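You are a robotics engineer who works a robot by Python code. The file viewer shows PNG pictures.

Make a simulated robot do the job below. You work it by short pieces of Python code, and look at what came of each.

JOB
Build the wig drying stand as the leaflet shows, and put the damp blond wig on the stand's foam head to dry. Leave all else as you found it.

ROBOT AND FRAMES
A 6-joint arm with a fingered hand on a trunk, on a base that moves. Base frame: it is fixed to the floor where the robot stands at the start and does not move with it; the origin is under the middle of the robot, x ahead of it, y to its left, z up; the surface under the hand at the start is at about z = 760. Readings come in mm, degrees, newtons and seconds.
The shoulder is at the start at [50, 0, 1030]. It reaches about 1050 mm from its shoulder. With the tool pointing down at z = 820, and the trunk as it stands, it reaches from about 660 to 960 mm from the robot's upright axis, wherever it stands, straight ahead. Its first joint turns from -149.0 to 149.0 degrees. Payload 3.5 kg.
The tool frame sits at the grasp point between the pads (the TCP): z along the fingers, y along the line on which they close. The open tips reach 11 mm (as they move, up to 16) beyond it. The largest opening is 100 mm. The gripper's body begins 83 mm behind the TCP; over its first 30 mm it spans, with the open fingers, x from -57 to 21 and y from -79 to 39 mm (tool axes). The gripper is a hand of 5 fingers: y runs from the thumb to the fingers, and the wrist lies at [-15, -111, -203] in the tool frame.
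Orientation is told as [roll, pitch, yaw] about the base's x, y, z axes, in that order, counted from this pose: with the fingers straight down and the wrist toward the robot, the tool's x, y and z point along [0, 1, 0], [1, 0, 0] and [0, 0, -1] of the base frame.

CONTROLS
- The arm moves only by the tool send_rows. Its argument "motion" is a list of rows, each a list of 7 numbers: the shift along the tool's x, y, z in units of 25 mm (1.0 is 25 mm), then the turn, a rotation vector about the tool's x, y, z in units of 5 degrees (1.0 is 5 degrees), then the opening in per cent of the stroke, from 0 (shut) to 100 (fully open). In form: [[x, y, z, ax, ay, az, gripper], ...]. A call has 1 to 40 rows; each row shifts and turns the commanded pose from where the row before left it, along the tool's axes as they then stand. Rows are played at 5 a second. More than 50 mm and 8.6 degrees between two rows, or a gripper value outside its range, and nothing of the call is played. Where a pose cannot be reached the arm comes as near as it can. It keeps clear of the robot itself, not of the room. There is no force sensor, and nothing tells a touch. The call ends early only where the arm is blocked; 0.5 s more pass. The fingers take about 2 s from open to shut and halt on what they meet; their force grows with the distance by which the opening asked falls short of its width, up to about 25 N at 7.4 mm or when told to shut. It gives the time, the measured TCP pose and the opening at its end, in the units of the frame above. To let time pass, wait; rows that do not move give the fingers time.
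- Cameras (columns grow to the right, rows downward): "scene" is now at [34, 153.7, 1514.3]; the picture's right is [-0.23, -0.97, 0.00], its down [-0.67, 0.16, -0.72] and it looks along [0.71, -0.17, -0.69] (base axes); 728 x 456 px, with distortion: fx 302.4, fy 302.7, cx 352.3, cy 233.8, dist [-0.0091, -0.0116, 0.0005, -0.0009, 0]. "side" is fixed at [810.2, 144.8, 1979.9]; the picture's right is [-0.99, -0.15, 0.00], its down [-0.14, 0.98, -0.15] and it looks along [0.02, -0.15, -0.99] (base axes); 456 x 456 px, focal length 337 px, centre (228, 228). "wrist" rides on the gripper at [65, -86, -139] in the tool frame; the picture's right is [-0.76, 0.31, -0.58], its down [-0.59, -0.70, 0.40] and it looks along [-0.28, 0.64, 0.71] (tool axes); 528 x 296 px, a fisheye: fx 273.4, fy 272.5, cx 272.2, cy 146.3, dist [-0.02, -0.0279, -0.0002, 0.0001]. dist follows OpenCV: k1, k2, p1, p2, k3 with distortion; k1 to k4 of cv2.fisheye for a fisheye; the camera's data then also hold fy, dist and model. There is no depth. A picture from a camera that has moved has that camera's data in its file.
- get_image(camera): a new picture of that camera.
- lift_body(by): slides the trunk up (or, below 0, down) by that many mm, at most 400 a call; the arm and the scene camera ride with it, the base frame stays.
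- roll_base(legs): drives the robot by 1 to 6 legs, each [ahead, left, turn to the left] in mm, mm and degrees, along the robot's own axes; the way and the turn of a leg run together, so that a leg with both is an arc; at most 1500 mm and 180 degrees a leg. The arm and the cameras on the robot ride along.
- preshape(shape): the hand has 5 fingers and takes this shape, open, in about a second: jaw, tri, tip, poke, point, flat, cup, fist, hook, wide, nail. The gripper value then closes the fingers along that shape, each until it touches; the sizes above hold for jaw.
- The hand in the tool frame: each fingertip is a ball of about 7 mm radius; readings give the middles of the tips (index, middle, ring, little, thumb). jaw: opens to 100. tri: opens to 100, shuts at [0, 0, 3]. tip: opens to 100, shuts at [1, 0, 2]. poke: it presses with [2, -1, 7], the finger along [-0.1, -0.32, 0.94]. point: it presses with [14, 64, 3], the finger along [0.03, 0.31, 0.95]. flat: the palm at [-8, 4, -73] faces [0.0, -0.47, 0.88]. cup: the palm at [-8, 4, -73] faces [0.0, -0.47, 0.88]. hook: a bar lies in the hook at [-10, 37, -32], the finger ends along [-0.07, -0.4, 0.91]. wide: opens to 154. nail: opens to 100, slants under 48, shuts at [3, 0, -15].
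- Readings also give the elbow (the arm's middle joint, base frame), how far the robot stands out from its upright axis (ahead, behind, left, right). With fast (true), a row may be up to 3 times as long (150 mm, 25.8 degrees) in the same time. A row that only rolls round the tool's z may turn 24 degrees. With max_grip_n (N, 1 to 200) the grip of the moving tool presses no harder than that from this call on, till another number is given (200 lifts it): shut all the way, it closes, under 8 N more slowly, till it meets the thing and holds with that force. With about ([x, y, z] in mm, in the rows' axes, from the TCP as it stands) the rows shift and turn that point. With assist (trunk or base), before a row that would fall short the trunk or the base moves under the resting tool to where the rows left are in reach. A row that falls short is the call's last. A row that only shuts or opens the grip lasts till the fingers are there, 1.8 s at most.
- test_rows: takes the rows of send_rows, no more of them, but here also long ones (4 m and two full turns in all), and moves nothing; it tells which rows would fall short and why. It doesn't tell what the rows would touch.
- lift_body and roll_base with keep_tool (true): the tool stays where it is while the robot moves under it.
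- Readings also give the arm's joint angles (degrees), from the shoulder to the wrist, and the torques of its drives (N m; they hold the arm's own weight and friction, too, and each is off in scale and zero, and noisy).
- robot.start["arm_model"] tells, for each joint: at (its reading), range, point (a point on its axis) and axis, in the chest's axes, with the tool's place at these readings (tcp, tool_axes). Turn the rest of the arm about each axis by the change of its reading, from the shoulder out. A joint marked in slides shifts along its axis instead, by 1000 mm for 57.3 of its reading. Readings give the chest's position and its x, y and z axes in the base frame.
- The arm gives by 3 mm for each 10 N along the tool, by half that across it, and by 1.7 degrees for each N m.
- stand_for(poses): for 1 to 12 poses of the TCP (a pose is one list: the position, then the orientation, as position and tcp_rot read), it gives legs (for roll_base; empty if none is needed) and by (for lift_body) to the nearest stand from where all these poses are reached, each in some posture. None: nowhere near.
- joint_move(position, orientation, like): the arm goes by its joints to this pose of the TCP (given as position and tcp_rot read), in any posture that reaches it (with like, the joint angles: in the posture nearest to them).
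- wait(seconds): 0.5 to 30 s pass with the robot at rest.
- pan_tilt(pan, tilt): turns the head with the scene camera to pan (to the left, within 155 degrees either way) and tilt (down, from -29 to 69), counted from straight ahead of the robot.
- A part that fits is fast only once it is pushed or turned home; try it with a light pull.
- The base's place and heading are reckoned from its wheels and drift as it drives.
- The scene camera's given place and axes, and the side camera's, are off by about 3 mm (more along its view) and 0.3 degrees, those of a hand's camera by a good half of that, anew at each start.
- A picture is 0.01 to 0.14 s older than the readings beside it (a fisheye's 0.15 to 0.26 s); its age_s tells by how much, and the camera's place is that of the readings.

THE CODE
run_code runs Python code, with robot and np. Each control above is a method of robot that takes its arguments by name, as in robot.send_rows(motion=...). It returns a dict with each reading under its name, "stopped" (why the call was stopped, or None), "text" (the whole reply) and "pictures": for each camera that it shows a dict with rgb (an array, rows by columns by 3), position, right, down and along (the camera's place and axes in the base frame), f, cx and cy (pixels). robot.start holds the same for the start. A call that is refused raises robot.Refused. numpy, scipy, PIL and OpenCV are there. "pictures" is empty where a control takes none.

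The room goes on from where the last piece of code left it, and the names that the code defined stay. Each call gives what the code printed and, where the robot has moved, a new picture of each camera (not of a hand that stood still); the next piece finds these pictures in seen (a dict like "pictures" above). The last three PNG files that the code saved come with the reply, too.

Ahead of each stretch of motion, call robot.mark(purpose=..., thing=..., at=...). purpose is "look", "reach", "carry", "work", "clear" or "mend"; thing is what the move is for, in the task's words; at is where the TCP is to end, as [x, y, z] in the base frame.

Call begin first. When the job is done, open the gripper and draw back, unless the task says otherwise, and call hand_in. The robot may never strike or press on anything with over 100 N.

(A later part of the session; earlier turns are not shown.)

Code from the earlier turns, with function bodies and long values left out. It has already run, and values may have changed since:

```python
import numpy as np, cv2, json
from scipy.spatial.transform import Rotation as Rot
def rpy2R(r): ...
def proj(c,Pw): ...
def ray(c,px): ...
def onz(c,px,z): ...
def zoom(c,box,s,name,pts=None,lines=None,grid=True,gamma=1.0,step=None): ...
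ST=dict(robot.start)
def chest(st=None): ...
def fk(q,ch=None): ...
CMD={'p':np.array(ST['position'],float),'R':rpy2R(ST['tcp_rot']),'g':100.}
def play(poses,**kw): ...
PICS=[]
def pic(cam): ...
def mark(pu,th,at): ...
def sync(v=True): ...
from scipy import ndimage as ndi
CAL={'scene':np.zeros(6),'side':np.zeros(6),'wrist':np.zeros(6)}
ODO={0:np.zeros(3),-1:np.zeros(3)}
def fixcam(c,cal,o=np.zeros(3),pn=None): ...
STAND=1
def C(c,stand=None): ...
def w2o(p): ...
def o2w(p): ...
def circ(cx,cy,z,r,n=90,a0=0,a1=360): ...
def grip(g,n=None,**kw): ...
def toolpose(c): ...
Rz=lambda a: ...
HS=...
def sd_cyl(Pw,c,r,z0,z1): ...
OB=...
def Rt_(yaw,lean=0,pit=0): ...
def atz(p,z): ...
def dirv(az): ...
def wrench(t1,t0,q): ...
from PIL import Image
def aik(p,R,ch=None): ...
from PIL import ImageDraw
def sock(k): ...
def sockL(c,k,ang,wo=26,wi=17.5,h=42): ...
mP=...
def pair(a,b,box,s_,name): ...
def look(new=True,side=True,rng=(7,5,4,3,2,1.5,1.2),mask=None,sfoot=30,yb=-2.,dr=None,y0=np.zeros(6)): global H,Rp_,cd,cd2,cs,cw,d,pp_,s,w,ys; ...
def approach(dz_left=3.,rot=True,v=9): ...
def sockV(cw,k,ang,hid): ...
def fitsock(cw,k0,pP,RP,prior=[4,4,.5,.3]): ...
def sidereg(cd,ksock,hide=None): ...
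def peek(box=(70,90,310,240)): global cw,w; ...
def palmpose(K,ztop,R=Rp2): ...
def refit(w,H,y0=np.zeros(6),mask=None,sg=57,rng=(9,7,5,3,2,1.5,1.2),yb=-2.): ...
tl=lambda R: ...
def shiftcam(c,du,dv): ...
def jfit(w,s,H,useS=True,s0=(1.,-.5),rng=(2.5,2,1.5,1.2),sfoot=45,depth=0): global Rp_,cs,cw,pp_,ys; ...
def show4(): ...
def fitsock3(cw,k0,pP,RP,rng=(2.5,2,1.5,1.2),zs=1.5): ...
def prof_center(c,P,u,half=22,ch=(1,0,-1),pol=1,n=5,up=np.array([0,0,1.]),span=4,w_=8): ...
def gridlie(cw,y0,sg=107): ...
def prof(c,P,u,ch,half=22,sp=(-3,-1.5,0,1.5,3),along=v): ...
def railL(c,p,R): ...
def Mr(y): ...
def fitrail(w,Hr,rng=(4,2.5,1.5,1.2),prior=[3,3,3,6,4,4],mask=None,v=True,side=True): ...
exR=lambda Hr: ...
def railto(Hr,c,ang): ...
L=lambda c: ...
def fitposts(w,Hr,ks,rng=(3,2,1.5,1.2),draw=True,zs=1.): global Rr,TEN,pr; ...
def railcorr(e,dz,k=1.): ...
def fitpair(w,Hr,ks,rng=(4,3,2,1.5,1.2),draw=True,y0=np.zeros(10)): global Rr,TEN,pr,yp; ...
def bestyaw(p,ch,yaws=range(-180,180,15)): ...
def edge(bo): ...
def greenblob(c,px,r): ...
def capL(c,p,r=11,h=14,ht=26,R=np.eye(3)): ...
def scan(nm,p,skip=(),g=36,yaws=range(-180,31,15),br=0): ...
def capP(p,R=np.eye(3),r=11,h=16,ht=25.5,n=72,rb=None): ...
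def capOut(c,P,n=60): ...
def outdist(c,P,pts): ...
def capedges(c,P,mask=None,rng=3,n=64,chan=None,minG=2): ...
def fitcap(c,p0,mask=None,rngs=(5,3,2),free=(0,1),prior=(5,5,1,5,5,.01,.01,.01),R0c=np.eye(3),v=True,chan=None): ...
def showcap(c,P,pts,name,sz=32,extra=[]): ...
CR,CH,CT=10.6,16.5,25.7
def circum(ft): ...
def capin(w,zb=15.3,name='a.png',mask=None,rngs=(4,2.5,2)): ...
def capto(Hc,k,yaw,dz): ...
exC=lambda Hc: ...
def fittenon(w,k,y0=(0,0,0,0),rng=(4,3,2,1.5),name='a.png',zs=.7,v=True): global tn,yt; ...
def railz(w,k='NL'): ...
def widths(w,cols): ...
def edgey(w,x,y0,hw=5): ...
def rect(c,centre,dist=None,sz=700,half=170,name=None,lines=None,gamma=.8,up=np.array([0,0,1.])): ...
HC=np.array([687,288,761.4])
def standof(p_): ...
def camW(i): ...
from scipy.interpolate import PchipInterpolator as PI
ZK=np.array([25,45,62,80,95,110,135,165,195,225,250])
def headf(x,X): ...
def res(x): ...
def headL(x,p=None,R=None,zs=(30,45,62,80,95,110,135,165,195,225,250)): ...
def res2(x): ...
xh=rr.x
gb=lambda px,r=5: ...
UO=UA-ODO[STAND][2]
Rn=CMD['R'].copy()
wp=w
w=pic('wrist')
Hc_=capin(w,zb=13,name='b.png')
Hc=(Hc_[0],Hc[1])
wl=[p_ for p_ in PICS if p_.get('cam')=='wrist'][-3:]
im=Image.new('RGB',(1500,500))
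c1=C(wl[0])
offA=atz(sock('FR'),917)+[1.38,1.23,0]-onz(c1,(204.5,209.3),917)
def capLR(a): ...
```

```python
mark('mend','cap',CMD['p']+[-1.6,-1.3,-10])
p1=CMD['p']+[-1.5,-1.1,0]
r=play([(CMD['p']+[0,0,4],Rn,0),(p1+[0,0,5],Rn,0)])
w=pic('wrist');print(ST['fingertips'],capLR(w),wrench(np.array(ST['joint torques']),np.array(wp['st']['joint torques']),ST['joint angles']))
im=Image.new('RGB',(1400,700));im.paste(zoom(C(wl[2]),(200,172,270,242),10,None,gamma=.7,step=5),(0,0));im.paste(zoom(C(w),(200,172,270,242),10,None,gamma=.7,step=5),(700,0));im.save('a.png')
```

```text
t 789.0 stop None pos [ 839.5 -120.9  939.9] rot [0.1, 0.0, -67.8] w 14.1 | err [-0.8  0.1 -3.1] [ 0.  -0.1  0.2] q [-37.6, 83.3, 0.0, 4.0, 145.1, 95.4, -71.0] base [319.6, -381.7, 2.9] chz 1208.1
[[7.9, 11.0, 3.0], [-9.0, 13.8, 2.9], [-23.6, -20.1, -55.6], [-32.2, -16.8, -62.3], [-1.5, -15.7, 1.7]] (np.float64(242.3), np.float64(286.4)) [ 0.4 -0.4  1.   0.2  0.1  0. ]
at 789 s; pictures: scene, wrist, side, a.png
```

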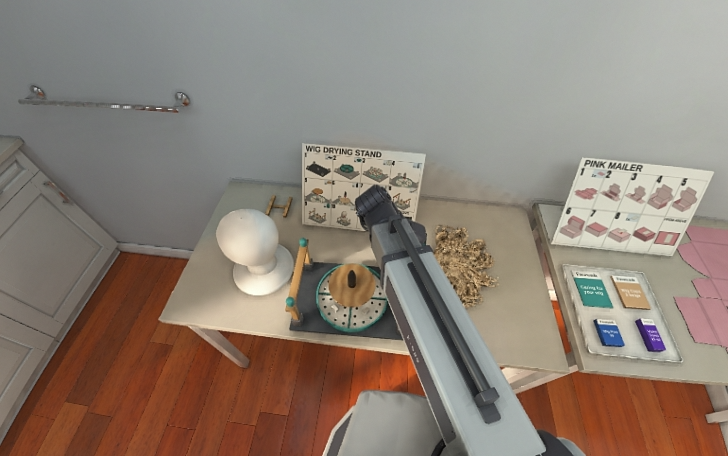

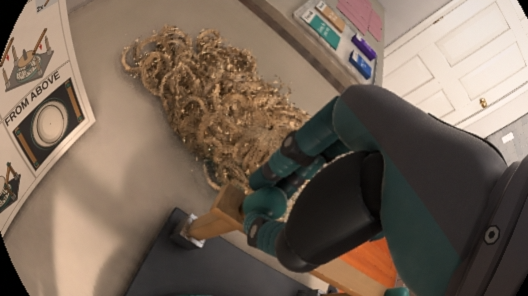

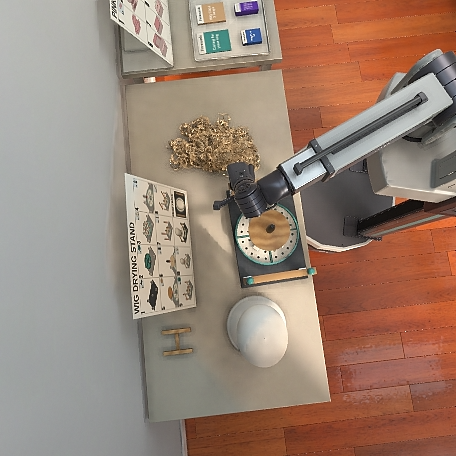

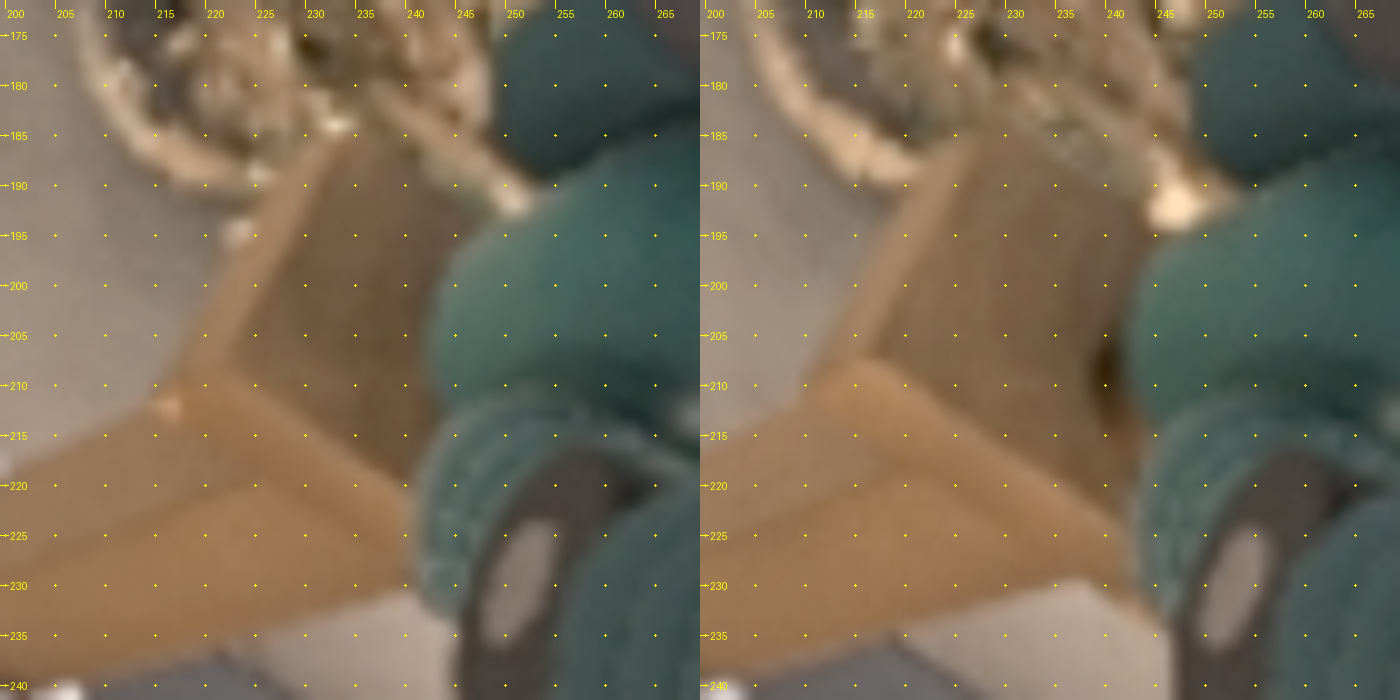

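```python
c=C(w);pt,Rt=toolpose(w);print(pt,fk(np.array(ST['joint angles']))[0])
Hc_=capin(w,zb=13.3,name='b.png');pcap=pt+Rt@[-1.6,-1.6,13.3];print(proj(c,pcap+circ(0,0,0,CR,60))[:,0].min().round(1),proj(c,capP(pcap))[:,0].max().round(1))
for zr in (914,915,916,917,918):
    t_=onz(c,(216.6,206.8),zr)+offA;print(zr,(pcap-t_-[0,0,12]).round(1),end=' | ')
Hc=(np.array([-1.6,-1.6,13.3]),Hc[1]);e=fitten2(w,'FR',-1,y0=(1.5,1,0,0))
```

```text
[ 838.8 -120.3  940.9] [ 840.2 -122.3  941.2]
cap [ 0.4  0.4 -0.5 -1.2 -1.9 -0.   0.  -0. ] 23 med px 0.24
circ [-2.7 -0.3] 15.5 H [-2.1 -0.5 13.8] axis [-0.024, -0.032, -0.999]
242.2 286.2
914 [-1.2 -0.3  1.6] | 915 [-1.3 -0.8  0.6] | 916 [-1.4 -1.4 -0.4] | 917 [-1.5 -1.9 -1.4] | 918 [-1.6 -2.4 -2.4] | fit [2.0, 1.73, 0.0, -0.13] sd [0.08, 0.11, 0.7, 0.45] n 31 med px 0.18
cap-tenon [-1.7 -0.3 -0.4]
at 789 s; pictures: b.png, a.png
```

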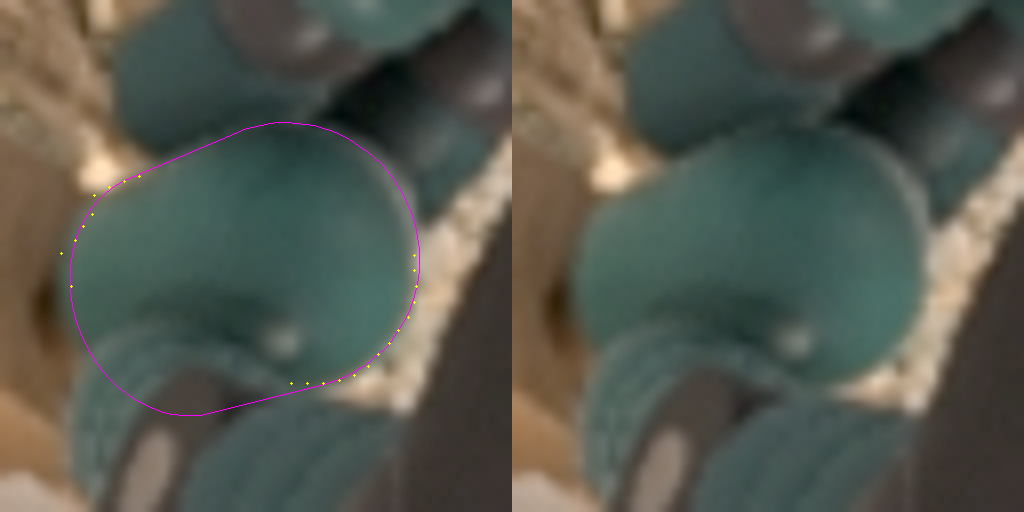

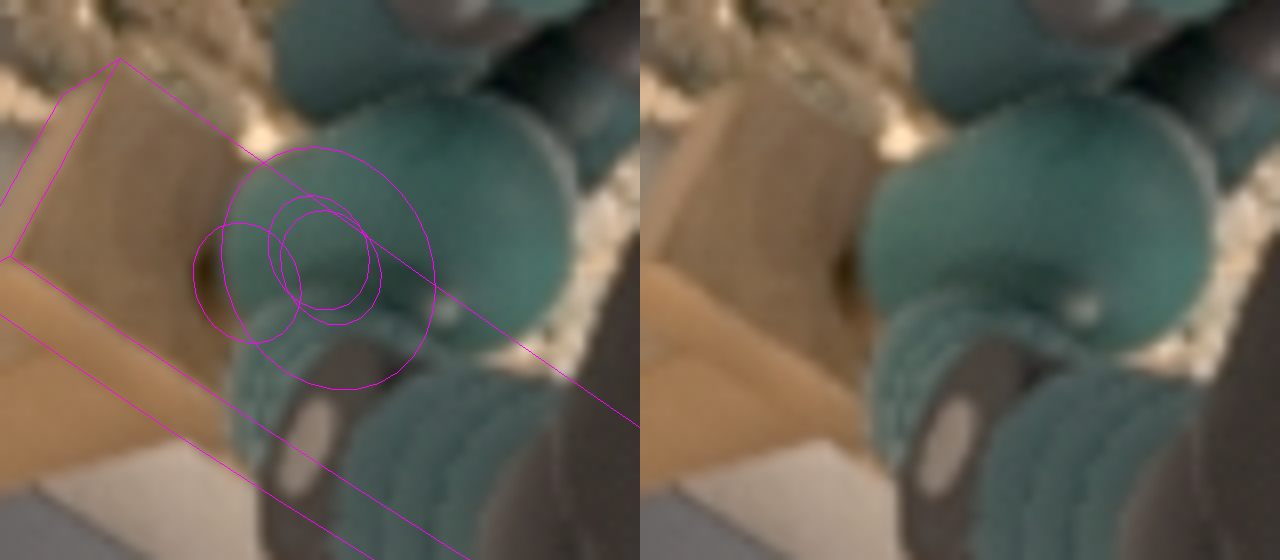

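```python
tF=np.array(ST['joint torques']);w4=w
p1=CMD['p']+[.9,.3,0]
r=play([(p1+[0,0,z],Rn,0) for z in (0,-1.5,-3,-4.5)])
w=pic('wrist');print(ST['fingertips'],capLR(w),wrench(np.array(ST['joint torques']),np.array(wp['st']['joint torques']),ST['joint angles']))
im=Image.new('RGB',(1400,700));im.paste(zoom(C(w4),(200,172,270,242),10,None,gamma=.7,step=5),(0,0));im.paste(zoom(C(w),(200,172,270,242),10,None,gamma=.7,step=5),(700,0));im.save('a.png')
```

```text
t 790.2 stop None pos [ 841.  -120.4  937.5] rot [0.1, 0.0, -67.8] w 14.1 | err [-0.2  0.3 -1. ] [ 0.  -0.1  0.2] q [-37.5, 82.9, 0.0, 4.1, 145.1, 95.0, -70.9] base [319.6, -381.7, 2.9] chz 1208.2
[[7.9, 11.0, 3.0], [-9.0, 13.8, 2.9], [-23.6, -20.1, -55.6], [-32.2, -16.8, -62.3], [-1.5, -15.7, 1.7]] (np.float64(242.7), np.float64(287.1)) [0.2 0.2 0.4 0.  0.  0. ]
at 790 s; pictures: scene, wrist, side, a.png
```

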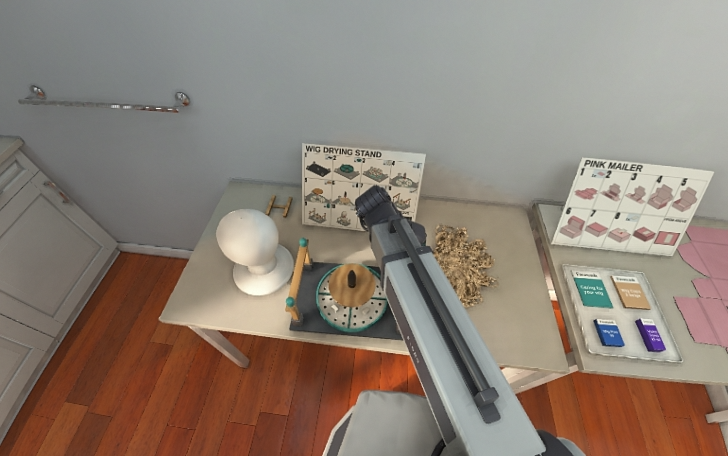

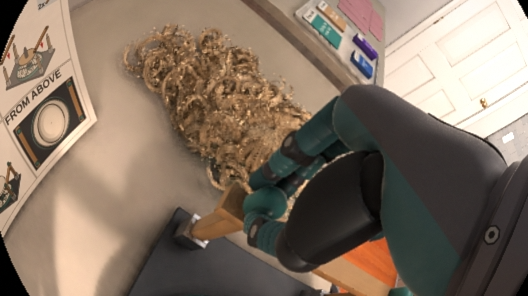

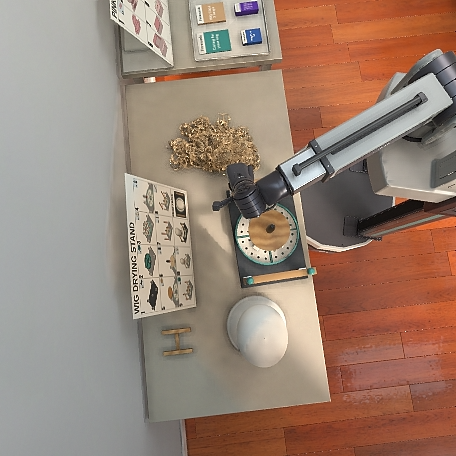

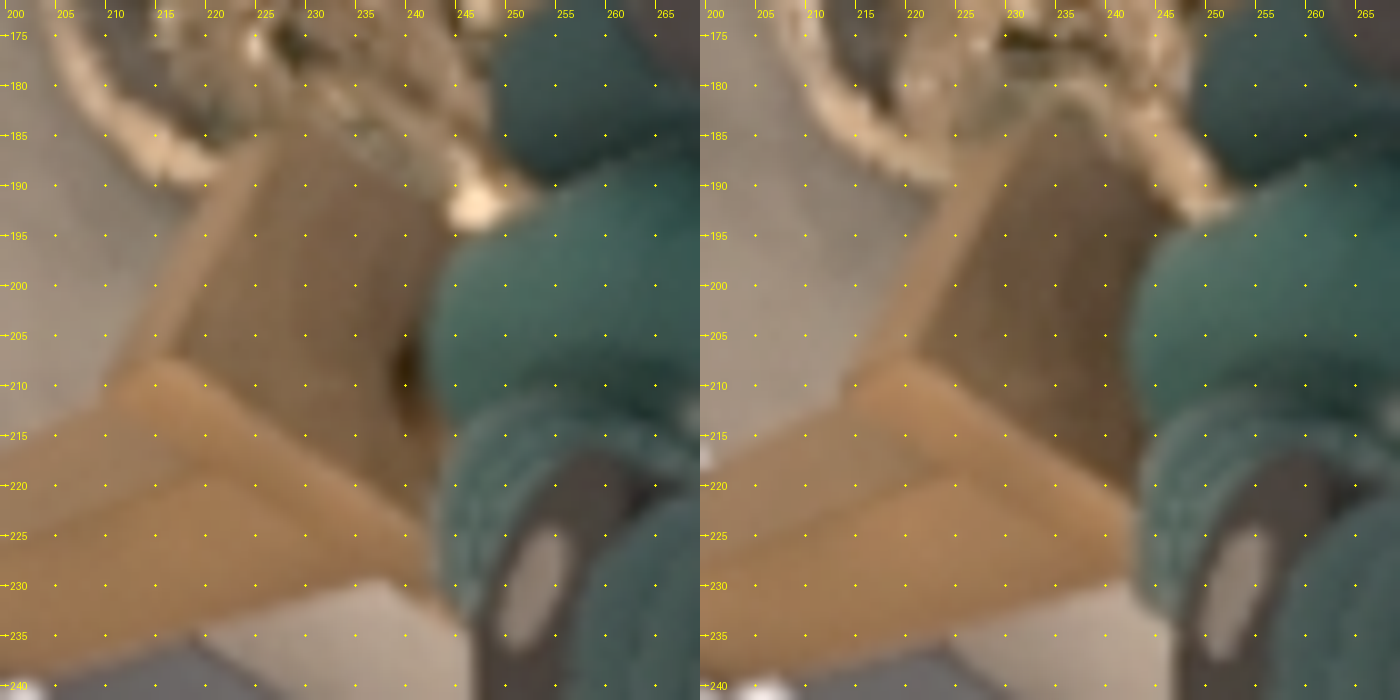

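```python
mark('work','cap',atz(CMD['p'],929))
p0=CMD['p'].copy();t0=np.array(ST['joint torques'])
r=play([(atz(p0,z),Rn,0) for z in (936.5,934.5,932.5,930.5)])
F=wrench(np.array(ST['joint torques']),t0,ST['joint angles']);print(ST['fingertips'],F)
if F[2]<5:
    r=play([(atz(p0,z),Rn,0) for z in (929,926.5,924.5)],max_grip_n=20)
    wS=pic('wrist');print(ST['fingertips'],wrench(np.array(ST['joint torques']),t0,ST['joint angles']))
    r=play([(atz(p0,z),Rn,0) for z in (929,933,938)],max_grip_n=12)
    w=pic('wrist');print(ST['fingertips'],wrench(np.array(ST['joint torques']),t0,ST['joint angles']))
    pair(wS,w,(170,170,300,260),5,'a.png')
```

```text
t 791.3 stop None pos [ 841.3 -120.5  931. ] rot [0.1, 0.0, -67.9] w 13.7 | err [0.1 0.2 0.5] [ 0.  -0.1  0.1] q [-37.6, 82.2, 0.0, 4.2, 145.1, 94.4, -70.4] base [319.6, -381.7, 2.9] chz 1208.3
[[7.9, 11.0, 3.0], [-9.8, 12.1, 3.3], [-23.6, -20.1, -55.6], [-32.2, -16.8, -62.3], [0.0, -15.8, 2.2]] [ 0.4 -0.7  2.3  0.1  0.1 -0. ]
t 792.1 stop None pos [ 839.9 -121.6  928.9] rot [0.1, 0.0, -67.9] w 8.7 | err [-1.3 -0.9  4.4] [ 0.  -0.1  0.1] q [-37.5, 81.9, 0.0, 4.2, 145.1, 94.2, -70.3] base [319.6, -381.7, 2.9] chz 1209.2
[[8.5, 9.4, 3.1], [-5.7, 11.1, 3.5], [-23.6, -20.1, -55.6], [-32.2, -16.8, -62.3], [0.7, -16.7, 3.9]] [-0.6  0.6 12.7 -0.3  0.  -0.1]
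t 793.2 stop None pos [ 841.3 -121.4  935.6] rot [0.1, 0.0, -67.8] w 10.2 | err [ 0.1 -0.7 -2.4] [ 0.  -0.1  0.2] q [-37.6, 82.7, 0.0, 4.1, 145.0, 94.9, -70.8] base [319.6, -381.7, 2.9] chz 1208.3
[[9.5, 9.8, 2.8], [-10.4, 12.0, 4.3], [-23.6, -20.1, -55.6], [-32.2, -16.8, -62.3], [0.3, -16.7, 2.5]] [-0.2 -1.3 -1.8  0.2  0.   0. ]
at 793 s; pictures: scene, wrist, side, a.png
```

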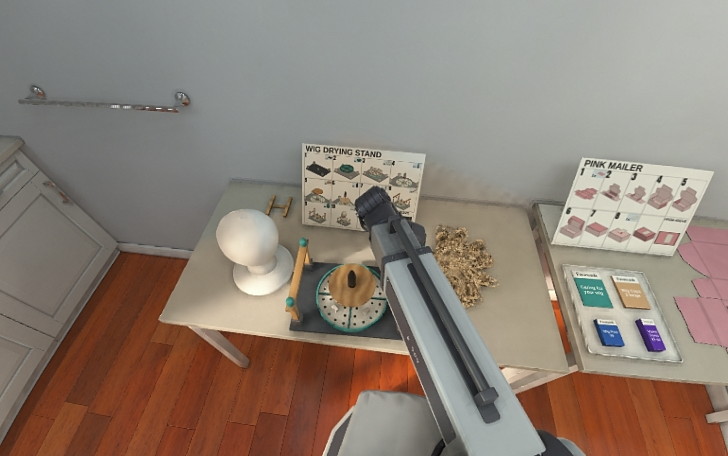

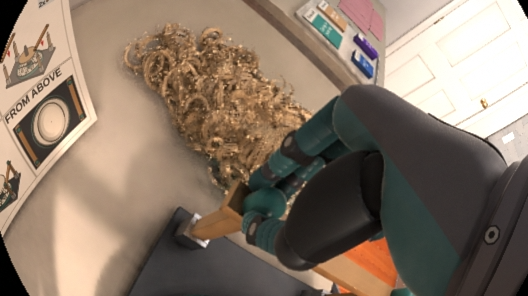

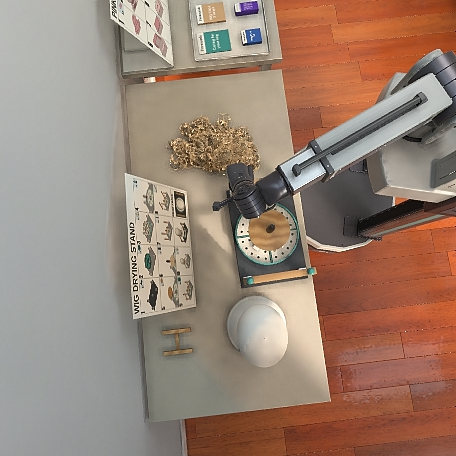

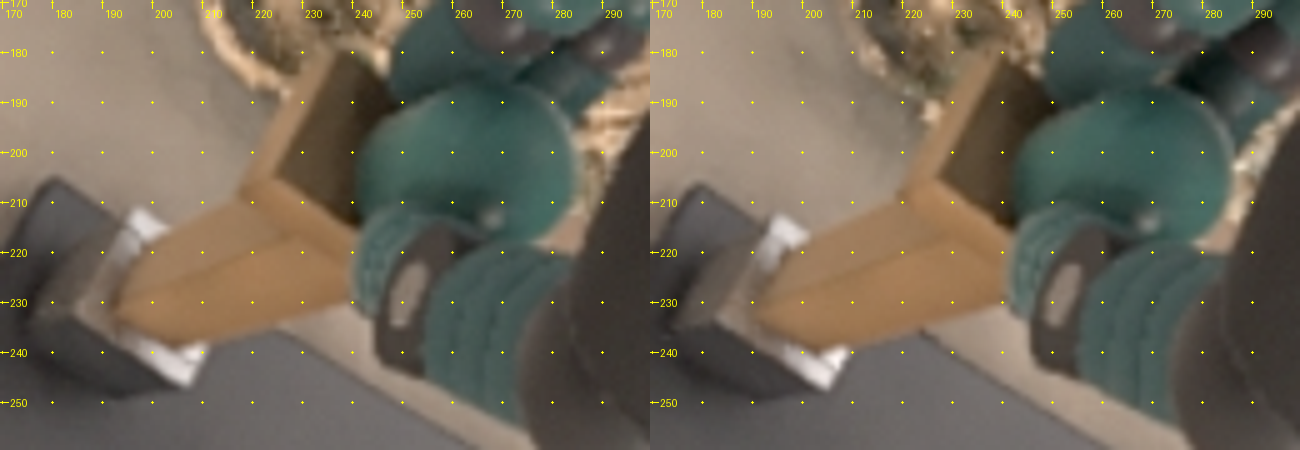

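```python
r=play([(atz(p0,z),Rn,0) for z in (934,930,927,925.5)],max_grip_n=14)
print(wrench(np.array(ST['joint torques']),t0,ST['joint angles']))
mark('clear','cap',CMD['p']+[0,0,60])
r=play([(atz(p0,930.5),Rn,0)]);r=grip(36)
w=pic('wrist');pair(wS,w,(170,170,300,260),5,'b.png');sync()
kw_=o2w(atz(tn,917)[None])[0];OB['capFR']=(lambda c:(lambda X:sd_cyl(X,c,11,915,943)))(kw_)
print(robot.start['text'][:1500])
```

```text
t 794.6 stop None pos [ 840.4 -120.5  929. ] rot [0.1, 0.0, -67.9] w 9.8 | err [-0.8  0.2  3.5] [ 0.  -0.1  0.1] q [-37.5, 81.9, 0.0, 4.2, 145.1, 94.2, -70.3] base [319.6, -381.7, 2.9] chz 1209.5
[ 0.5 -0.4 11.1 -0.   0.1  0. ]
t 795.1 stop None pos [ 838.8 -122.2  930.3] rot [0.1, 0.0, -67.9] w 9.7 | err [-2.4 -1.5 -0.2] [ 0.  -0.1  0.1] q [-37.5, 82.1, 0.0, 4.1, 145.1, 94.4, -70.4] base [319.6, -381.7, 2.9] chz 1208.3
t 796.8 stop None pos [ 839.  -121.6  927.5] rot [0.1, 0.0, -67.8] w 35.1 | err [-2.2 -0.9 -3. ] [ 0.  -0.1  0.2] q [-37.6, 82.0, 0.0, 4.1, 145.1, 94.2, -70.3] base [319.6, -381.7, 2.9] chz 1208.5
tips [[8.0, 25.5, 3.7], [-8.7, 25.6, 3.6], [-22.8, -17.4, -41.2], [-33.3, -16.9, -50.0], [-0.7, -26.4, 2.8]]
cmd [ 841.2 -120.9  930. ] [  0.1  -0.1 -68. ] shift [ 0.  -0.3 -0.5] meas-cmd [-2.2 -0.7 -2.5] [0.1 0.  0.2]
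time_s: 0.0
position: [599.0, 439.2, 1014.6]
tcp_rot: [-0.1, 0.0, 0.0]
gripper_width: 100.0
shape: jaw
fingertips: [[5.5, 55.4, -0.4], [-11.6, 57.2, 4.1], [-28.3, 57.1, 0.2], [-43.3, 53.0, -20.6], [-0.1, -58.0, 2.9]]
joint angles: [-43.9, 107.1, 0.0, 9.0, -25.1, -79.6, 42.4]
joint torques: [0.55, 16.81, -0.87, 6.64, -0.53, 0.75, -0.02]
elbow: [421.4, 358.6, 1188.9]
trunk travel left (down, up): [-525.0, 185.0]
robot x, y, heading: [-2.4, -0.7, -0.1]
stands out: [670.0, 310.0, 524.0, 310.0]
chest position: [-1.0, 1.5, 1029.6]
chest axes: [[1.0, 0.0, 0.0008], [0.0, 1.0, -0.0016], [-0.0008, 0.0016, 1.0]]
head pan, tilt: [-13.2, 43.6]
at 797 s; pictures: scene, wrist, side, b.png
```

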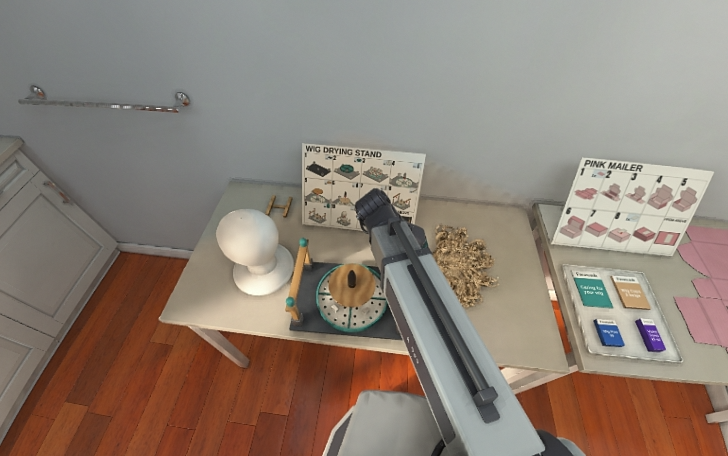

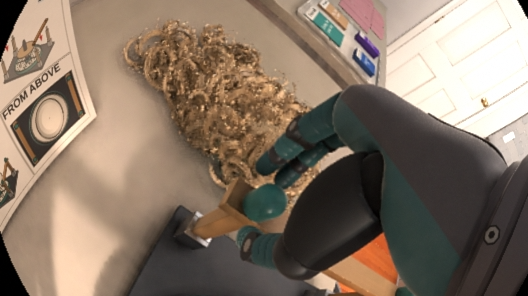

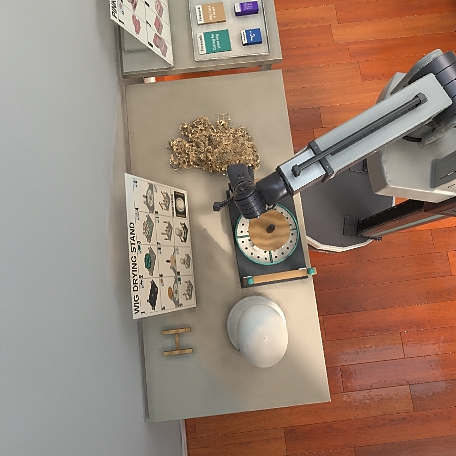

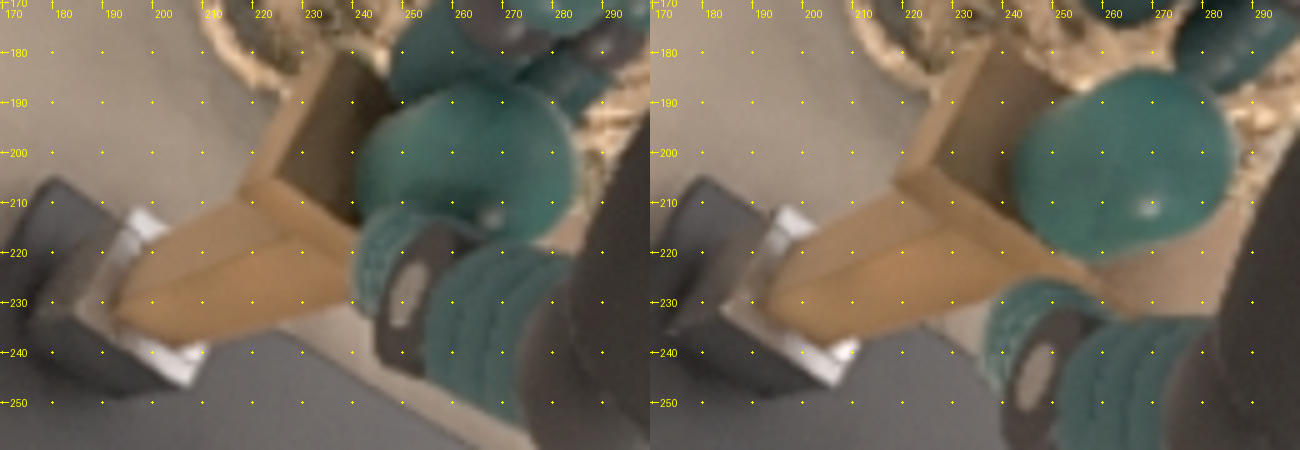

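```python
TLc,TRc,BRc,BLc=[np.array(x,float) for x in ((1053,287,1029),(1156,-120,1029),(1007,-158,770),(909,253,765))]
def leaf(c,u0,u1,v0,v1,sz=(700,520)):
    U,V=np.meshgrid(np.linspace(u0,u1,sz[0]),np.linspace(v0,v1,sz[1]));P=((1-U)*(1-V))[...,None]*TLc+(U*(1-V))[...,None]*TRc+(U*V)[...,None]*BRc+((1-U)*V)[...,None]*BLc
    q=proj(c,P.reshape(-1,3)).reshape(sz[1],sz[0],2).astype(np.float32);return Image.fromarray(cv2.remap(c['rgb'],q[...,0],q[...,1],cv2.INTER_CUBIC))
def camW(i):
    st=0 if i<4 else 1 if i<49 else 2 if i<80 else 3 if i<185 else 4 if i<244 else 5 if i<255 else 6 if PICS[i]['st']['time_s']<770 else 7
    return fixcam(PICS[i],CAL[PICS[i]['cam']],ODO[st] if PICS[i]['cam']!='side' else np.zeros(3))
def bestviews(u,v_,n=2):
    P=(1-u)*(1-v_)*TLc+u*(1-v_)*TRc+u*v_*BRc+(1-u)*v_*BLc;out=[]
    for i,p_ in enumerate(PICS):
        if p_['cam']!='wrist':continue
        c=camW(i)
        if (P-c['position'])@c['along']<0:continue
        q=proj(c,[P,P+(TRc-TLc)*.1,P+(BLc-TLc)*.13,P-(TRc-TLc)*.1,P-(BLc-TLc)*.13])
        if (q.min(0)<[12,4]).any() or (q.max(0)>[516,292]).any() or mP[q[:,1].astype(int),q[:,0].astype(int)].any():continue
        out.append((abs(np.cross(q[1]-q[0],q[2]-q[0])),i))
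    return [i for a,i in sorted(out)[::-1][:n]]
im=Image.new('RGB',(1500,1000))
for j,u_ in enumerate((.38,.62,.87)):
    b=bestviews(u_,.84,12);print(b)
    for k,i in enumerate((b[0],b[-1])):im.paste(leaf(camW(i),u_-.14,u_+.14,.66,1.02,(500,500)),(j*500,k*500))
im.save('a.png')
```

```text
[0, 55, 54, 66, 262, 263, 261, 24, 26, 25, 110, 23]
[189, 188, 187, 56, 1, 216, 57, 208, 209, 207, 206, 205]
[214, 216, 189, 188, 1, 187, 209, 205, 206, 204, 308, 310]
at 797 s; pictures: a.png
```

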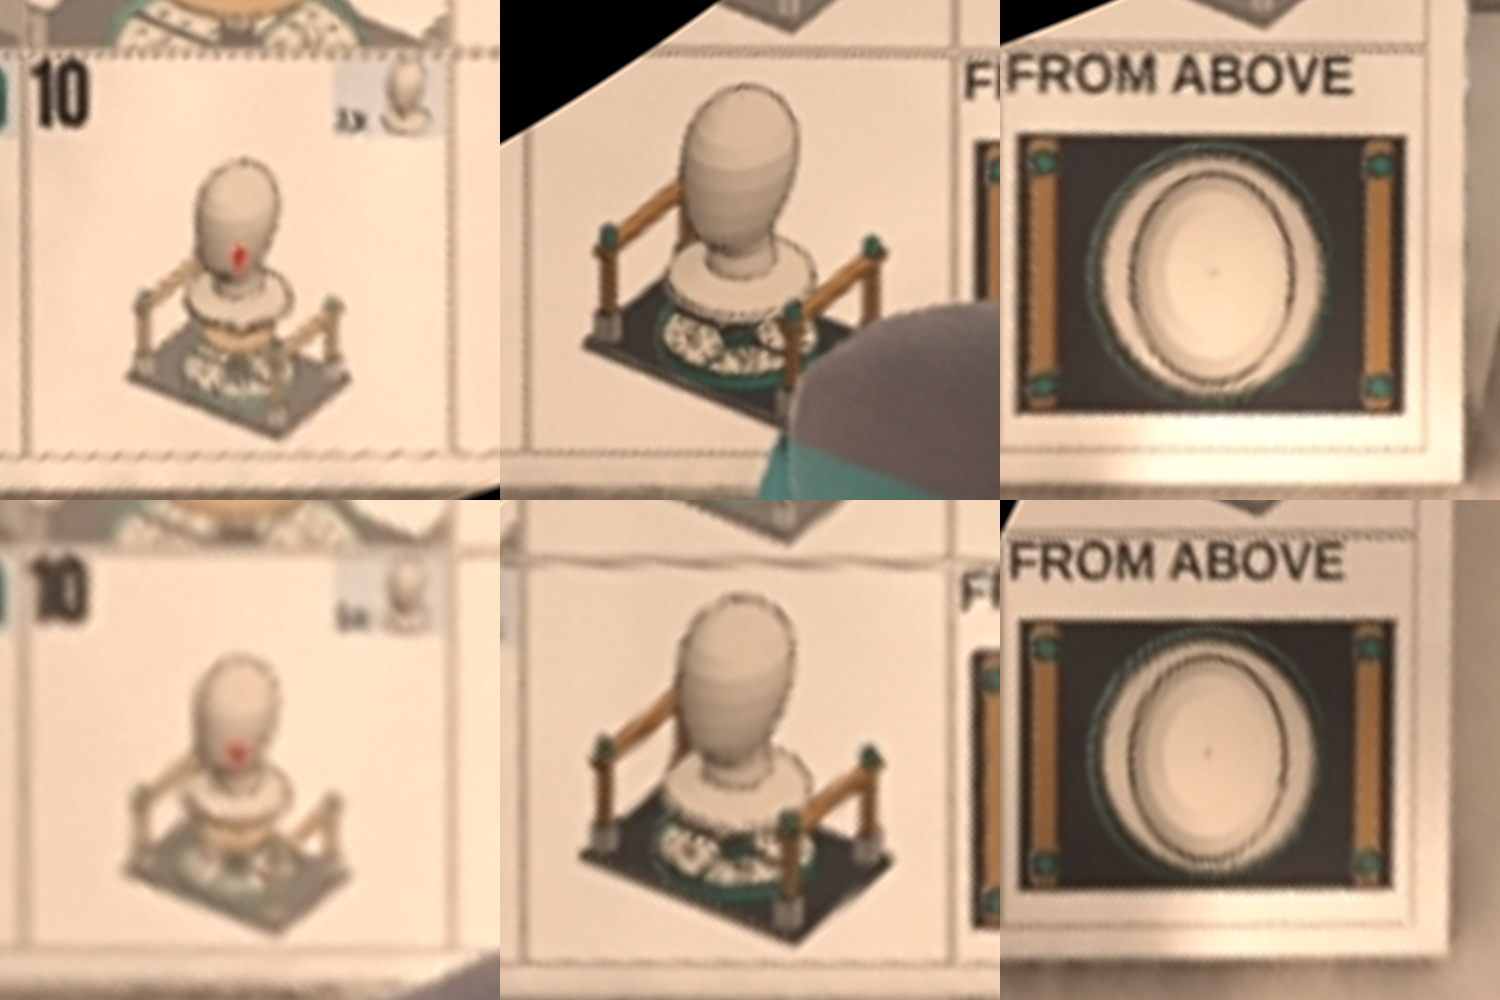

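```python
from scipy.spatial import cKDTree
def headpts():
    zs=np.arange(30,xh[3]-.5,2.5);n=len(ZK);z=np.r_[ZK,xh[3]];f=lambda v,zz:np.sqrt(PI(z,np.r_[v**2,0])(zz));t=np.linspace(0,2*np.pi,140,endpoint=False);out=[]
    for zz in np.r_[zs,np.arange(80,96,.6)]:
        fr,bk,b=f(xh[4:4+n],zz),f(xh[4+n:4+2*n],zz),f(xh[4+2*n:],zz);out.append(np.c_[(fr-bk)/2+(fr+bk)/2*np.cos(t),b*np.sin(t),np.full(len(t),zz)])
    for r_ in np.arange(46,103.1,2.5):out.append(circ(0,0,np.interp(r_,[46,75,98,103],[30,24,16,11]),r_,int(r_*2.5)))
    for z_ in (0,4,8):out.append(circ(0,0,z_,103,260))
    return np.vstack(out)
HP=headpts();HT=cKDTree(HP)
def headsd(L):
    d=HT.query(L)[0];X=HC+[xh[0],xh[1],0]+L@Rz(xh[2]).T;ins=((headf(xh,X)<0)&(L[:,2]>25))|((np.hypot(L[:,0],L[:,1])<103)&(L[:,2]>0)&(L[:,2]<np.interp(np.hypot(L[:,0],L[:,1]),[46,75,98,103],[30,24,16,11])));return np.where(ins,-d,d)
def jawS(g):
    w_=g/2+7.5;S=[];nm=[]
    for n_,xk,xt,zt,k in (('i',10,6,0,1),('m',-10,-11,4,1),('r',-28,-28,0,1),('l',-45,-43,-21,.95)):
        K=np.array([xk,28 if n_!='l' else 22,-72 if n_!='l' else -80]);T=np.array([xt,w_*k,zt]);dd=T-K;nn=np.array([0,dd[2],-dd[1]])/np.linalg.norm(dd[1:])
        for t_,bo,r_ in ((0,0,14),(.25,6,11),(.48,10,10),(.75,7,8.5),(1,0,7.5)):S.append([*(K+dd*t_+nn*bo),r_]);nm.append(n_+str(t_))
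    for P,n_ in (((0,-w_,3,7.5),'t1'),((1,-w_-3,-18,9.5),'t.7'),((2,-(w_*.6+24),-42,15),'t.4'),((3,-(w_*.25+43),-70,21),'t.2'),((3,-55,-98,21),'t0')):S.append(P);nm.append(n_)
    for P,n_ in zip(HS[4:8]+HS[9:],('palm','b2','b3','wrist','cam','cam2')):S.append(P);nm.append(n_)
    return np.array(S,float),nm
def Rh(h,pit,rol):
    """level hand, x up, heading h; pit>0 raises the wrist; rol>0 lowers the thumb side"""
    B=np.array([[0,0,1.],[0,-1,0],[1,0,0]]).T
    return Rz(h)@Rot.from_euler('y',pit,degrees=True).as_matrix()@Rot.from_euler('x',-rol,degrees=True).as_matrix()@B
print(Rh(0,8,12)@np.array([0,-58,0.]),Rh(0,8,12)@np.array([0,0,-100.]))
S88,nm=jawS(88);S112,_=jawS(112);ct=np.array([n_[-1]=='1' or n_.endswith('.75') or n_=='t.7' for n_ in nm])
def evalgrip(h0,pit,rol,zt,dep,v=False):
    R=Rh(h0,pit,rol);p=dirv(h0)*dep+[0,0,zt];Rl=Rz(xh[2]);out=[]
    X=p+S88[:,:3]@R.T;d=headsd(X@Rl)-S88[:,3];dt=X[:,2]-S88[:,3]
    m=np.where(ct,99,np.minimum(d,dt));ap=[]
    for b in (0,20,45,70):
        X2=p-dirv(h0)*b+S112[:,:3]@R.T;ap.append((headsd(X2@Rl)-S112[:,3]))
    ap=np.array(ap).min(0)
    if v:print({n_:round(a) for n_,a in zip(nm,np.minimum(d,dt)) if a<14},'\n open',{n_:round(a) for n_,a in zip(nm,ap) if a<10},'\n tip z',X[[4,9,14,19,20],2].round())
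    return m.min(),nm[m.argmin()],ap.min(),nm[ap.argmin()],d[ct].min()
for h0 in (14,5,-5,-12,-20):
    res_=[(min(e[0],e[2],e[4]+6),pit,rol,zt,dep,e) for pit in (0,4,8,12) for rol in (0,6,12,18) for zt in (64,68,72,76,80,84) for dep in (0,6) for e in [evalgrip(h0,pit,rol,zt,dep)]]
    res_.sort(key=lambda a:-a[0]);print(h0,[(round(a[0],1),*a[1:5],a[5][1],a[5][3]) for a in res_[:4]])
```

```text
[ -1.7  56.7 -11.9] [-99.    0.   13.9]
14 [(np.float64(2.1), 8, 6, 68, 0, 'l0', 'l1'), (np.float64(1.9), 12, 6, 68, 0, 't.4', 'l1'), (np.float64(1.3), 12, 12, 64, 0, 'i0.48', 'i0.75'), (np.float64(1.2), 8, 6, 68, 6, 'l0', 'l0')]
5 [(np.float64(2.1), 8, 6, 68, 0, 't.4', 'l1'), (np.float64(1.2), 8, 12, 64, 0, 'l0', 'l0'), (np.float64(1.2), 12, 12, 64, 0, 'i0.48', 'i0.75'), (np.float64(1.0), 8, 6, 68, 6, 't.4', 'l0')]
-5 [(np.float64(1.8), 8, 6, 68, 0, 't.4', 'l1'), (np.float64(1.5), 8, 12, 64, 0, 'l0', 'l0'), (np.float64(1.4), 12, 12, 64, 0, 'i0.48', 'i0.75'), (np.float64(1.0), 12, 12, 64, 6, 'i0.48', 'i0.75')]
-12 [(np.float64(1.7), 8, 12, 64, 0, 'l0', 'l0'), (np.float64(1.7), 12, 12, 64, 0, 'i0.48', 'i1'), (np.float64(1.5), 12, 12, 64, 6, 'i0.48', 't.2'), (np.float64(1.4), 8, 12, 68, 6, 'i0.48', 'l0')]
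-20 [(np.float64(2.2), 8, 12, 64, 0, 'l0', 'l0'), (np.float64(2.1), 12, 12, 64, 0, 't.2', 't.2'), (np.float64(1.9), 8, 12, 68, 6, 't.2', 't.2'), (np.float64(1.9), 8, 12, 68, 0, 't.2', 't.2')]
at 797 s; pictures: none, as the robot has not moved
```

```python
for a in ((-18,8,12,68,0),(-18,8,12,68,6),(-18,10,15,72,3),(-18,10,18,74,3),(-18,8,15,70,-4),(-10,9,14,70,2)):
    print(a);evalgrip(*a,v=True)
c=fixcam(PICS[0],CAL['wrist']);pt,Rt=toolpose(PICS[0]) if False else (np.array(PICS[0]['st']['position']),rpy2R(PICS[0]['st']['tcp_rot']))
print(PICS[0]['st']['fingertips'],PICS[0]['cam'])
S100,_=jawS(100);im=zoom(c,(200,50,420,296),4,None,grid=False,gamma=.7);dr_=ImageDraw.Draw(im)
for P in S100[:25]:
    X=pt+Rt@P[:3];q=proj(c,[X])[0];rp=P[3]/np.linalg.norm(X-c['position'])*273*4;x_,y_=(q[0]+.5-200)*4,(q[1]+.5-50)*4;dr_.ellipse([x_-rp,y_-rp,x_+rp,y_+rp],outline=(255,0,255))
im.save('a.png')
```

```text
(-18, 8, 12, 68, 0)
{'i0': 11, 'i0.25': 9, 'i0.48': 6, 'i0.75': 0, 'i1': -4, 'm0.25': 14, 'm0.48': 10, 'm0.75': 4, 'm1': 2, 'r0.75': 8, 'r1': 3, 'l0': 6, 'l0.25': 8, 'l0.48': 9, 'l0.75': 8, 'l1': 5, 't1': -1, 't.7': 3, 't.4': 6, 't.2': 5, 'palm': 6, 'wrist': 9} 
 open {'i0.75': 8, 'i1': 7, 'l0': 6, 'l0.25': 10, 'l1': 9, 't.4': 10, 't.2': 7, 'palm': 6} 
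 tip z [84. 67. 51. 39. 57.]
(-18, 8, 12, 68, 6)
{'i0': 6, 'i0.25': 5, 'i0.48': 3, 'i0.75': -2, 'i1': -4, 'm0': 14, 'm0.25': 9, 'm0.48': 6, 'm0.75': 3, 'm1': 3, 'r0.25': 13, 'r0.48': 11, 'r0.75': 6, 'r1': 3, 'l0': 4, 'l0.25': 7, 'l0.48': 8, 'l0.75': 7, 'l1': 5, 't1': -1, 't.7': 1, 't.4': 4, 't.2': 3, 'palm': 4, 'wrist': 9} 
 open {'i0': 6, 'i0.25': 7, 'i0.48': 7, 'i0.75': 6, 'i1': 7, 'l0': 4, 'l0.25': 8, 'l0.48': 10, 'l1': 9, 't.4': 9, 't.2': 4, 'palm': 4} 
 tip z [84. 67. 51. 39. 57.]
(-18, 10, 15, 72, 3)
{'i0': 4, 'i0.25': 3, 'i0.48': 1, 'i0.75': -3, 'i1': -6, 'm0.25': 10, 'm0.48': 7, 'm0.75': 2, 'm1': 1, 'r0.75': 10, 'r1': 6, 'l0': 14, 'l1': 9, 't1': -2, 't.7': 1, 't.4': 3, 't.2': 1, 'palm': 9} 
 open {'i0': 4, 'i0.25': 4, 'i0.48': 4, 'i0.75': 3, 'i1': 4, 'm0.75': 10, 't1': 10, 't.4': 7, 't.2': 2, 'palm': 9} 
 tip z [91. 74. 58. 47. 58.]
(-18, 10, 18, 74, 3)
{'i0': 3, 'i0.25': 0, 'i0.48': -2, 'i0.75': -5, 'i1': -8, 'm0.25': 10, 'm0.48': 6, 'm0.75': 1, 'm1': 0, 'r0.75': 10, 'r1': 8, 'l1': 11, 't1': -3, 't.7': 1, 't.4': 4, 't.2': 2, 'palm': 9, 'wrist': 11} 
 open {'i0': 3, 'i0.25': 2, 'i0.48': 1, 'i0.75': 0, 'i1': 1, 'm0.75': 9, 't1': 9, 't.4': 8, 't.2': 3, 'palm': 9} 
 tip z [95. 79. 63. 52. 58.]
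(-18, 8, 15, 70, -4)
{'i0': 12, 'i0.25': 10, 'i0.48': 7, 'i0.75': 1, 'i1': -5, 'm0.48': 11, 'm0.75': 5, 'm1': 1, 'r0.75': 11, 'r1': 6, 'l0': 11, 'l0.25': 14, 'l0.75': 13, 'l1': 10, 't1': -2, 't.7': 4, 't.4': 8, 't.2': 8, 'palm': 9, 'wrist': 5} 
 open {'i0.75': 7, 'i1': 6, 't1': 9, 't.2': 10, 'palm': 9} 
 tip z [89. 72. 56. 44. 56.]
(-10, 9, 14, 70, 2)
{'i0': 9, 'i0.25': 6, 'i0.48': 3, 'i0.75': -3, 'i1': -6, 'm0.25': 11, 'm0.48': 7, 'm0.75': 2, 'm1': 1, 'r0.75': 9, 'r1': 5, 'l0': 10, 'l0.25': 13, 'l0.48': 13, 'l0.75': 12, 'l1': 9, 't1': -2, 't.7': 2, 't.4': 5, 't.2': 6, 'palm': 9, 'wrist': 11} 
 open {'i0': 9, 'i0.25': 8, 'i0.48': 7, 'i0.75': 5, 'i1': 4, 't1': 10, 't.4': 9, 't.2': 7, 'palm': 9} 
 tip z [88. 71. 55. 44. 57.]
[[5.5, 55.4, -0.4], [-11.6, 57.2, 4.1], [-28.3, 57.1, 0.2], [-43.3, 53.0, -20.6], [-0.1, -58.0, 2.9]] wrist
at 797 s; pictures: a.png
```

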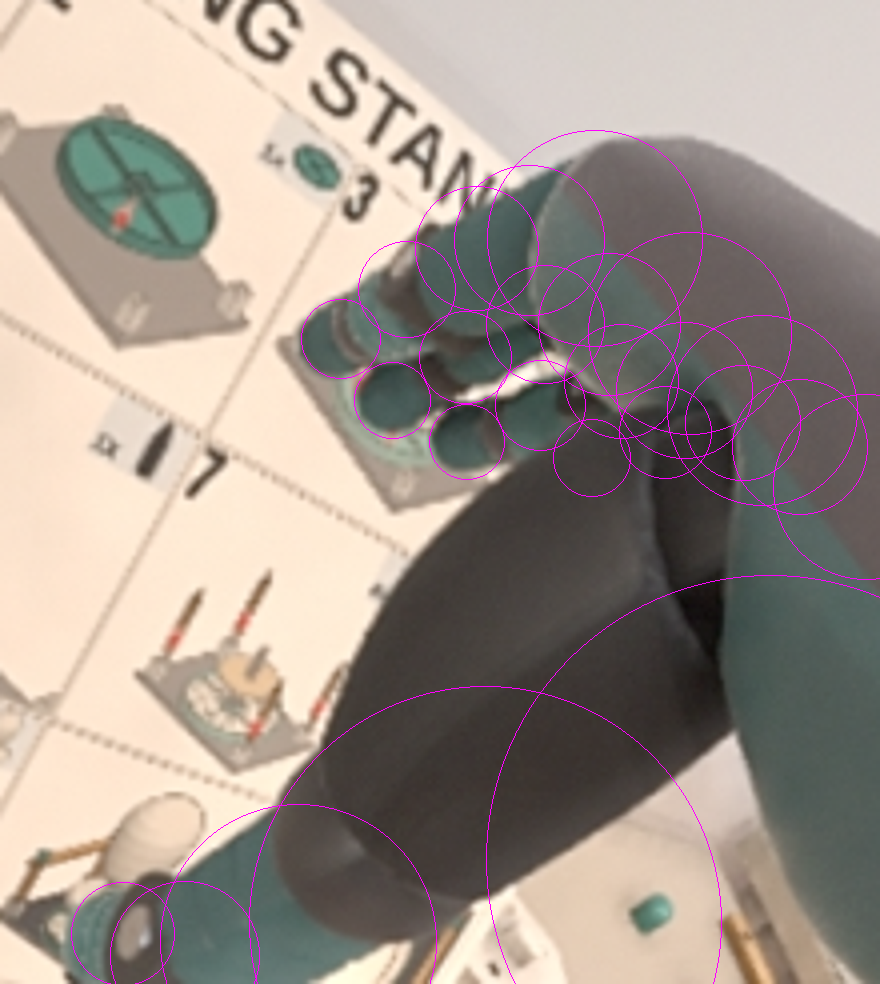

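```python
def xplane(px,x0):
    o,dd=ray(c,px);ol=Rt.T@(o-pt);dl=Rt.T@dd;t_=(x0-ol[0])/dl[0];return (ol+dl*t_).round(),round(t_)
print(xplane((347,200),6),xplane((292,262),3),xplane((365,175),8))
def jawS(g):
    w_=g/2+7.5;S=[];nm=[]
    for n_,xk,xt,zt,k in (('i',10,6,0,1),('m',-10,-11,4,1),('r',-28,-28,0,1),('l',-45,-43,-21,.95)):
        K=np.array([xk,28 if n_!='l' else 22,-72 if n_!='l' else -80]);T=np.array([xt,w_*k,zt]);dd=T-K;nn=np.array([0,dd[2],-dd[1]])/np.linalg.norm(dd[1:])
        for t_,bo,r_ in ((0,0,14),(.25,3,11),(.48,5,10),(.75,5,8.5),(1,0,7.5)):S.append([*(K+dd*t_+nn*bo),r_]);nm.append(n_+str(t_))
    for P,n_ in (((0,-w_,3,7.5),'t1'),((1,-w_-1,-18,9.5),'t.7'),((3,-(w_*.6+20),-46,13),'t.4'),((6,-(w_*.3+22),-70,19),'t.2'),((3,-40,-100,21),'t0')):S.append(P);nm.append(n_)
    for P,n_ in zip(HS[4:8]+HS[9:],('palm','b2','b3','wrist','cam','cam2')):S.append(P);nm.append(n_)
    return np.array(S,float),nm
S88,nm=jawS(88);S112,_=jawS(112)
G=(-16,10,13,69,2);evalgrip(*G,v=True)
HW=HC+[xh[0],xh[1],0];AXW3=np.array([694.8,-37.8,866.])
def hposeW(foot,h,back=0): return foot+dirv(h)*(G[4]-back)+[0,0,G[3]],Rh(h,G[1],G[2])
def WO(p,R): return w2o(p),Rz(-ODO[STAND][2])@R
OBh=OB.pop('head')
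for h in (60,70,77,85):
    p,R=hposeW(AXW3,h);X=p+S88[:,:3]@R.T;print(h,{k:(round((fn(X)-S88[:,3]).min()),nm[(fn(X)-S88[:,3]).argmin()]) for k,fn in OB.items() if (fn(X)-S88[:,3]).min()<50})
c0,Rc0=chest();bx,by,bh=ST['robot x, y, heading']
def chW(B,dz=0):
    Bo=w2o(np.array([B[0],B[1],0.]));return (c0+[Bo[0]-bx,Bo[1]-by,dz],Rc0)
PO={'app':hposeW(HW,-16,120),'pick':hposeW(HW,-16),'lift':hposeW(HW+[0,0,215],-16),'over':hposeW(AXW3+[0,0,110],77),'seat':hposeW(AXW3,77),'out':hposeW(AXW3,77,110),
 'wig':(np.array([868,-345,818.]),Rt_(-92)),'wigup':(np.array([868,-345,1100.]),Rt_(-92)),'wigover':(np.array([700,-38,1260.]),Rt_(-73)),'wigon':(np.array([700,-38,1160.]),Rt_(-73))}
for B in ((20,0),(50,-30),(60,30),(80,60),(90,0)):
    print(B,[(k,[round(m) for q,m in aik(*WO(*v_),chW(B))]) for k,v_ in PO.items()])
```

```text
(array([  6., -27., -77.]), 103) (array([  3., -48., -50.]), 114) (array([  8., -20., -86.]), 101)
{'i0': 8, 'i0.25': 4, 'i0.48': 0, 'i0.75': -3, 'i1': -5, 'm0.25': 9, 'm0.48': 3, 'm0.75': 1, 'm1': 2, 'r0.48': 10, 'r0.75': 6, 'r1': 4, 'l0': 10, 'l0.25': 11, 'l0.48': 10, 'l0.75': 10, 'l1': 8, 't1': -1, 't.7': 0, 't.4': 4, 't.2': -4, 'palm': 10} 
 open {'i0': 8, 'i0.25': 5, 'i0.48': 4, 'i0.75': 4, 'i1': 6, 'm0.48': 8, 'm0.75': 9, 't.4': 7, 't.2': -3, 'palm': 10} 
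 tip z [86. 69. 54. 42. 57.]
60 {'disc': (34, 'palm'), 'spike': (30, 't1'), 'postNR': (47, 'palm'), 'railR': (47, 'palm'), 'capNR': (47, 'palm')}
70 {'disc': (34, 'palm'), 'spike': (30, 't1'), 'postNR': (37, 'palm'), 'railR': (34, 'palm'), 'capNR': (36, 'palm')}
77 {'disc': (34, 'palm'), 'spike': (30, 't1'), 'postNR': (21, 'b3'), 'railR': (17, 'b3'), 'capNR': (22, 'b3')}
85 {'disc': (34, 'palm'), 'spike': (30, 't1'), 'postNR': (-1, 'b3'), 'railR': (-3, 'b3'), 'capNR': (-1, 'b3')}
(20, 0) [('app', [11, 10]), ('pick', [20, 7]), ('lift', [19, -7]), ('over', [28, 34]), ('seat', [24, 24]), ('out', [25, 25]), ('wig', [-18, -18]), ('wigup', [-9, -9]), ('wigover', [13, 13]), ('wigon', [20, 20])]
(50, -30) [('app', [8, 8]), ('pick', [16, 7]), ('lift', [15, -7]), ('over', [18, 18]), ('seat', [22, 22]), ('out', [23, 23]), ('wig', [3, 3]), ('wigup', [12, 12]), ('wigover', [10, 10]), ('wigon', [17, 17])]
(60, 30) [('app', [10, 10]), ('pick', [19, 9]), ('lift', [18, -8]), ('over', [27, 27]), ('seat', [23, 23]), ('out', [25, 25]), ('wig', [-2, -2]), ('wigup', [8, 8]), ('wigover', [13, 13]), ('wigon', [20, 20])]
(80, 60) [('app', [11, 11]), ('pick', [17, 11]), ('lift', [19, -7]), ('over', [26, 26]), ('seat', [23, 23]), ('out', [25, 25]), ('wig', [3, 3]), ('wigup', [12, 12]), ('wigover', [14, 14]), ('wigon', [19, 22])]
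(90, 0) [('app', [7, 7]), ('pick', [16, 9]), ('lift', [14, -8]), ('over', [5, 5]), ('seat', [21, 21]), ('out', [23, 23]), ('wig', [20, 20]), ('wigup', [19, 29]), ('wigover', [10, 10]), ('wigon', [18, 18])]
at 797 s; pictures: none, as the robot has not moved
```

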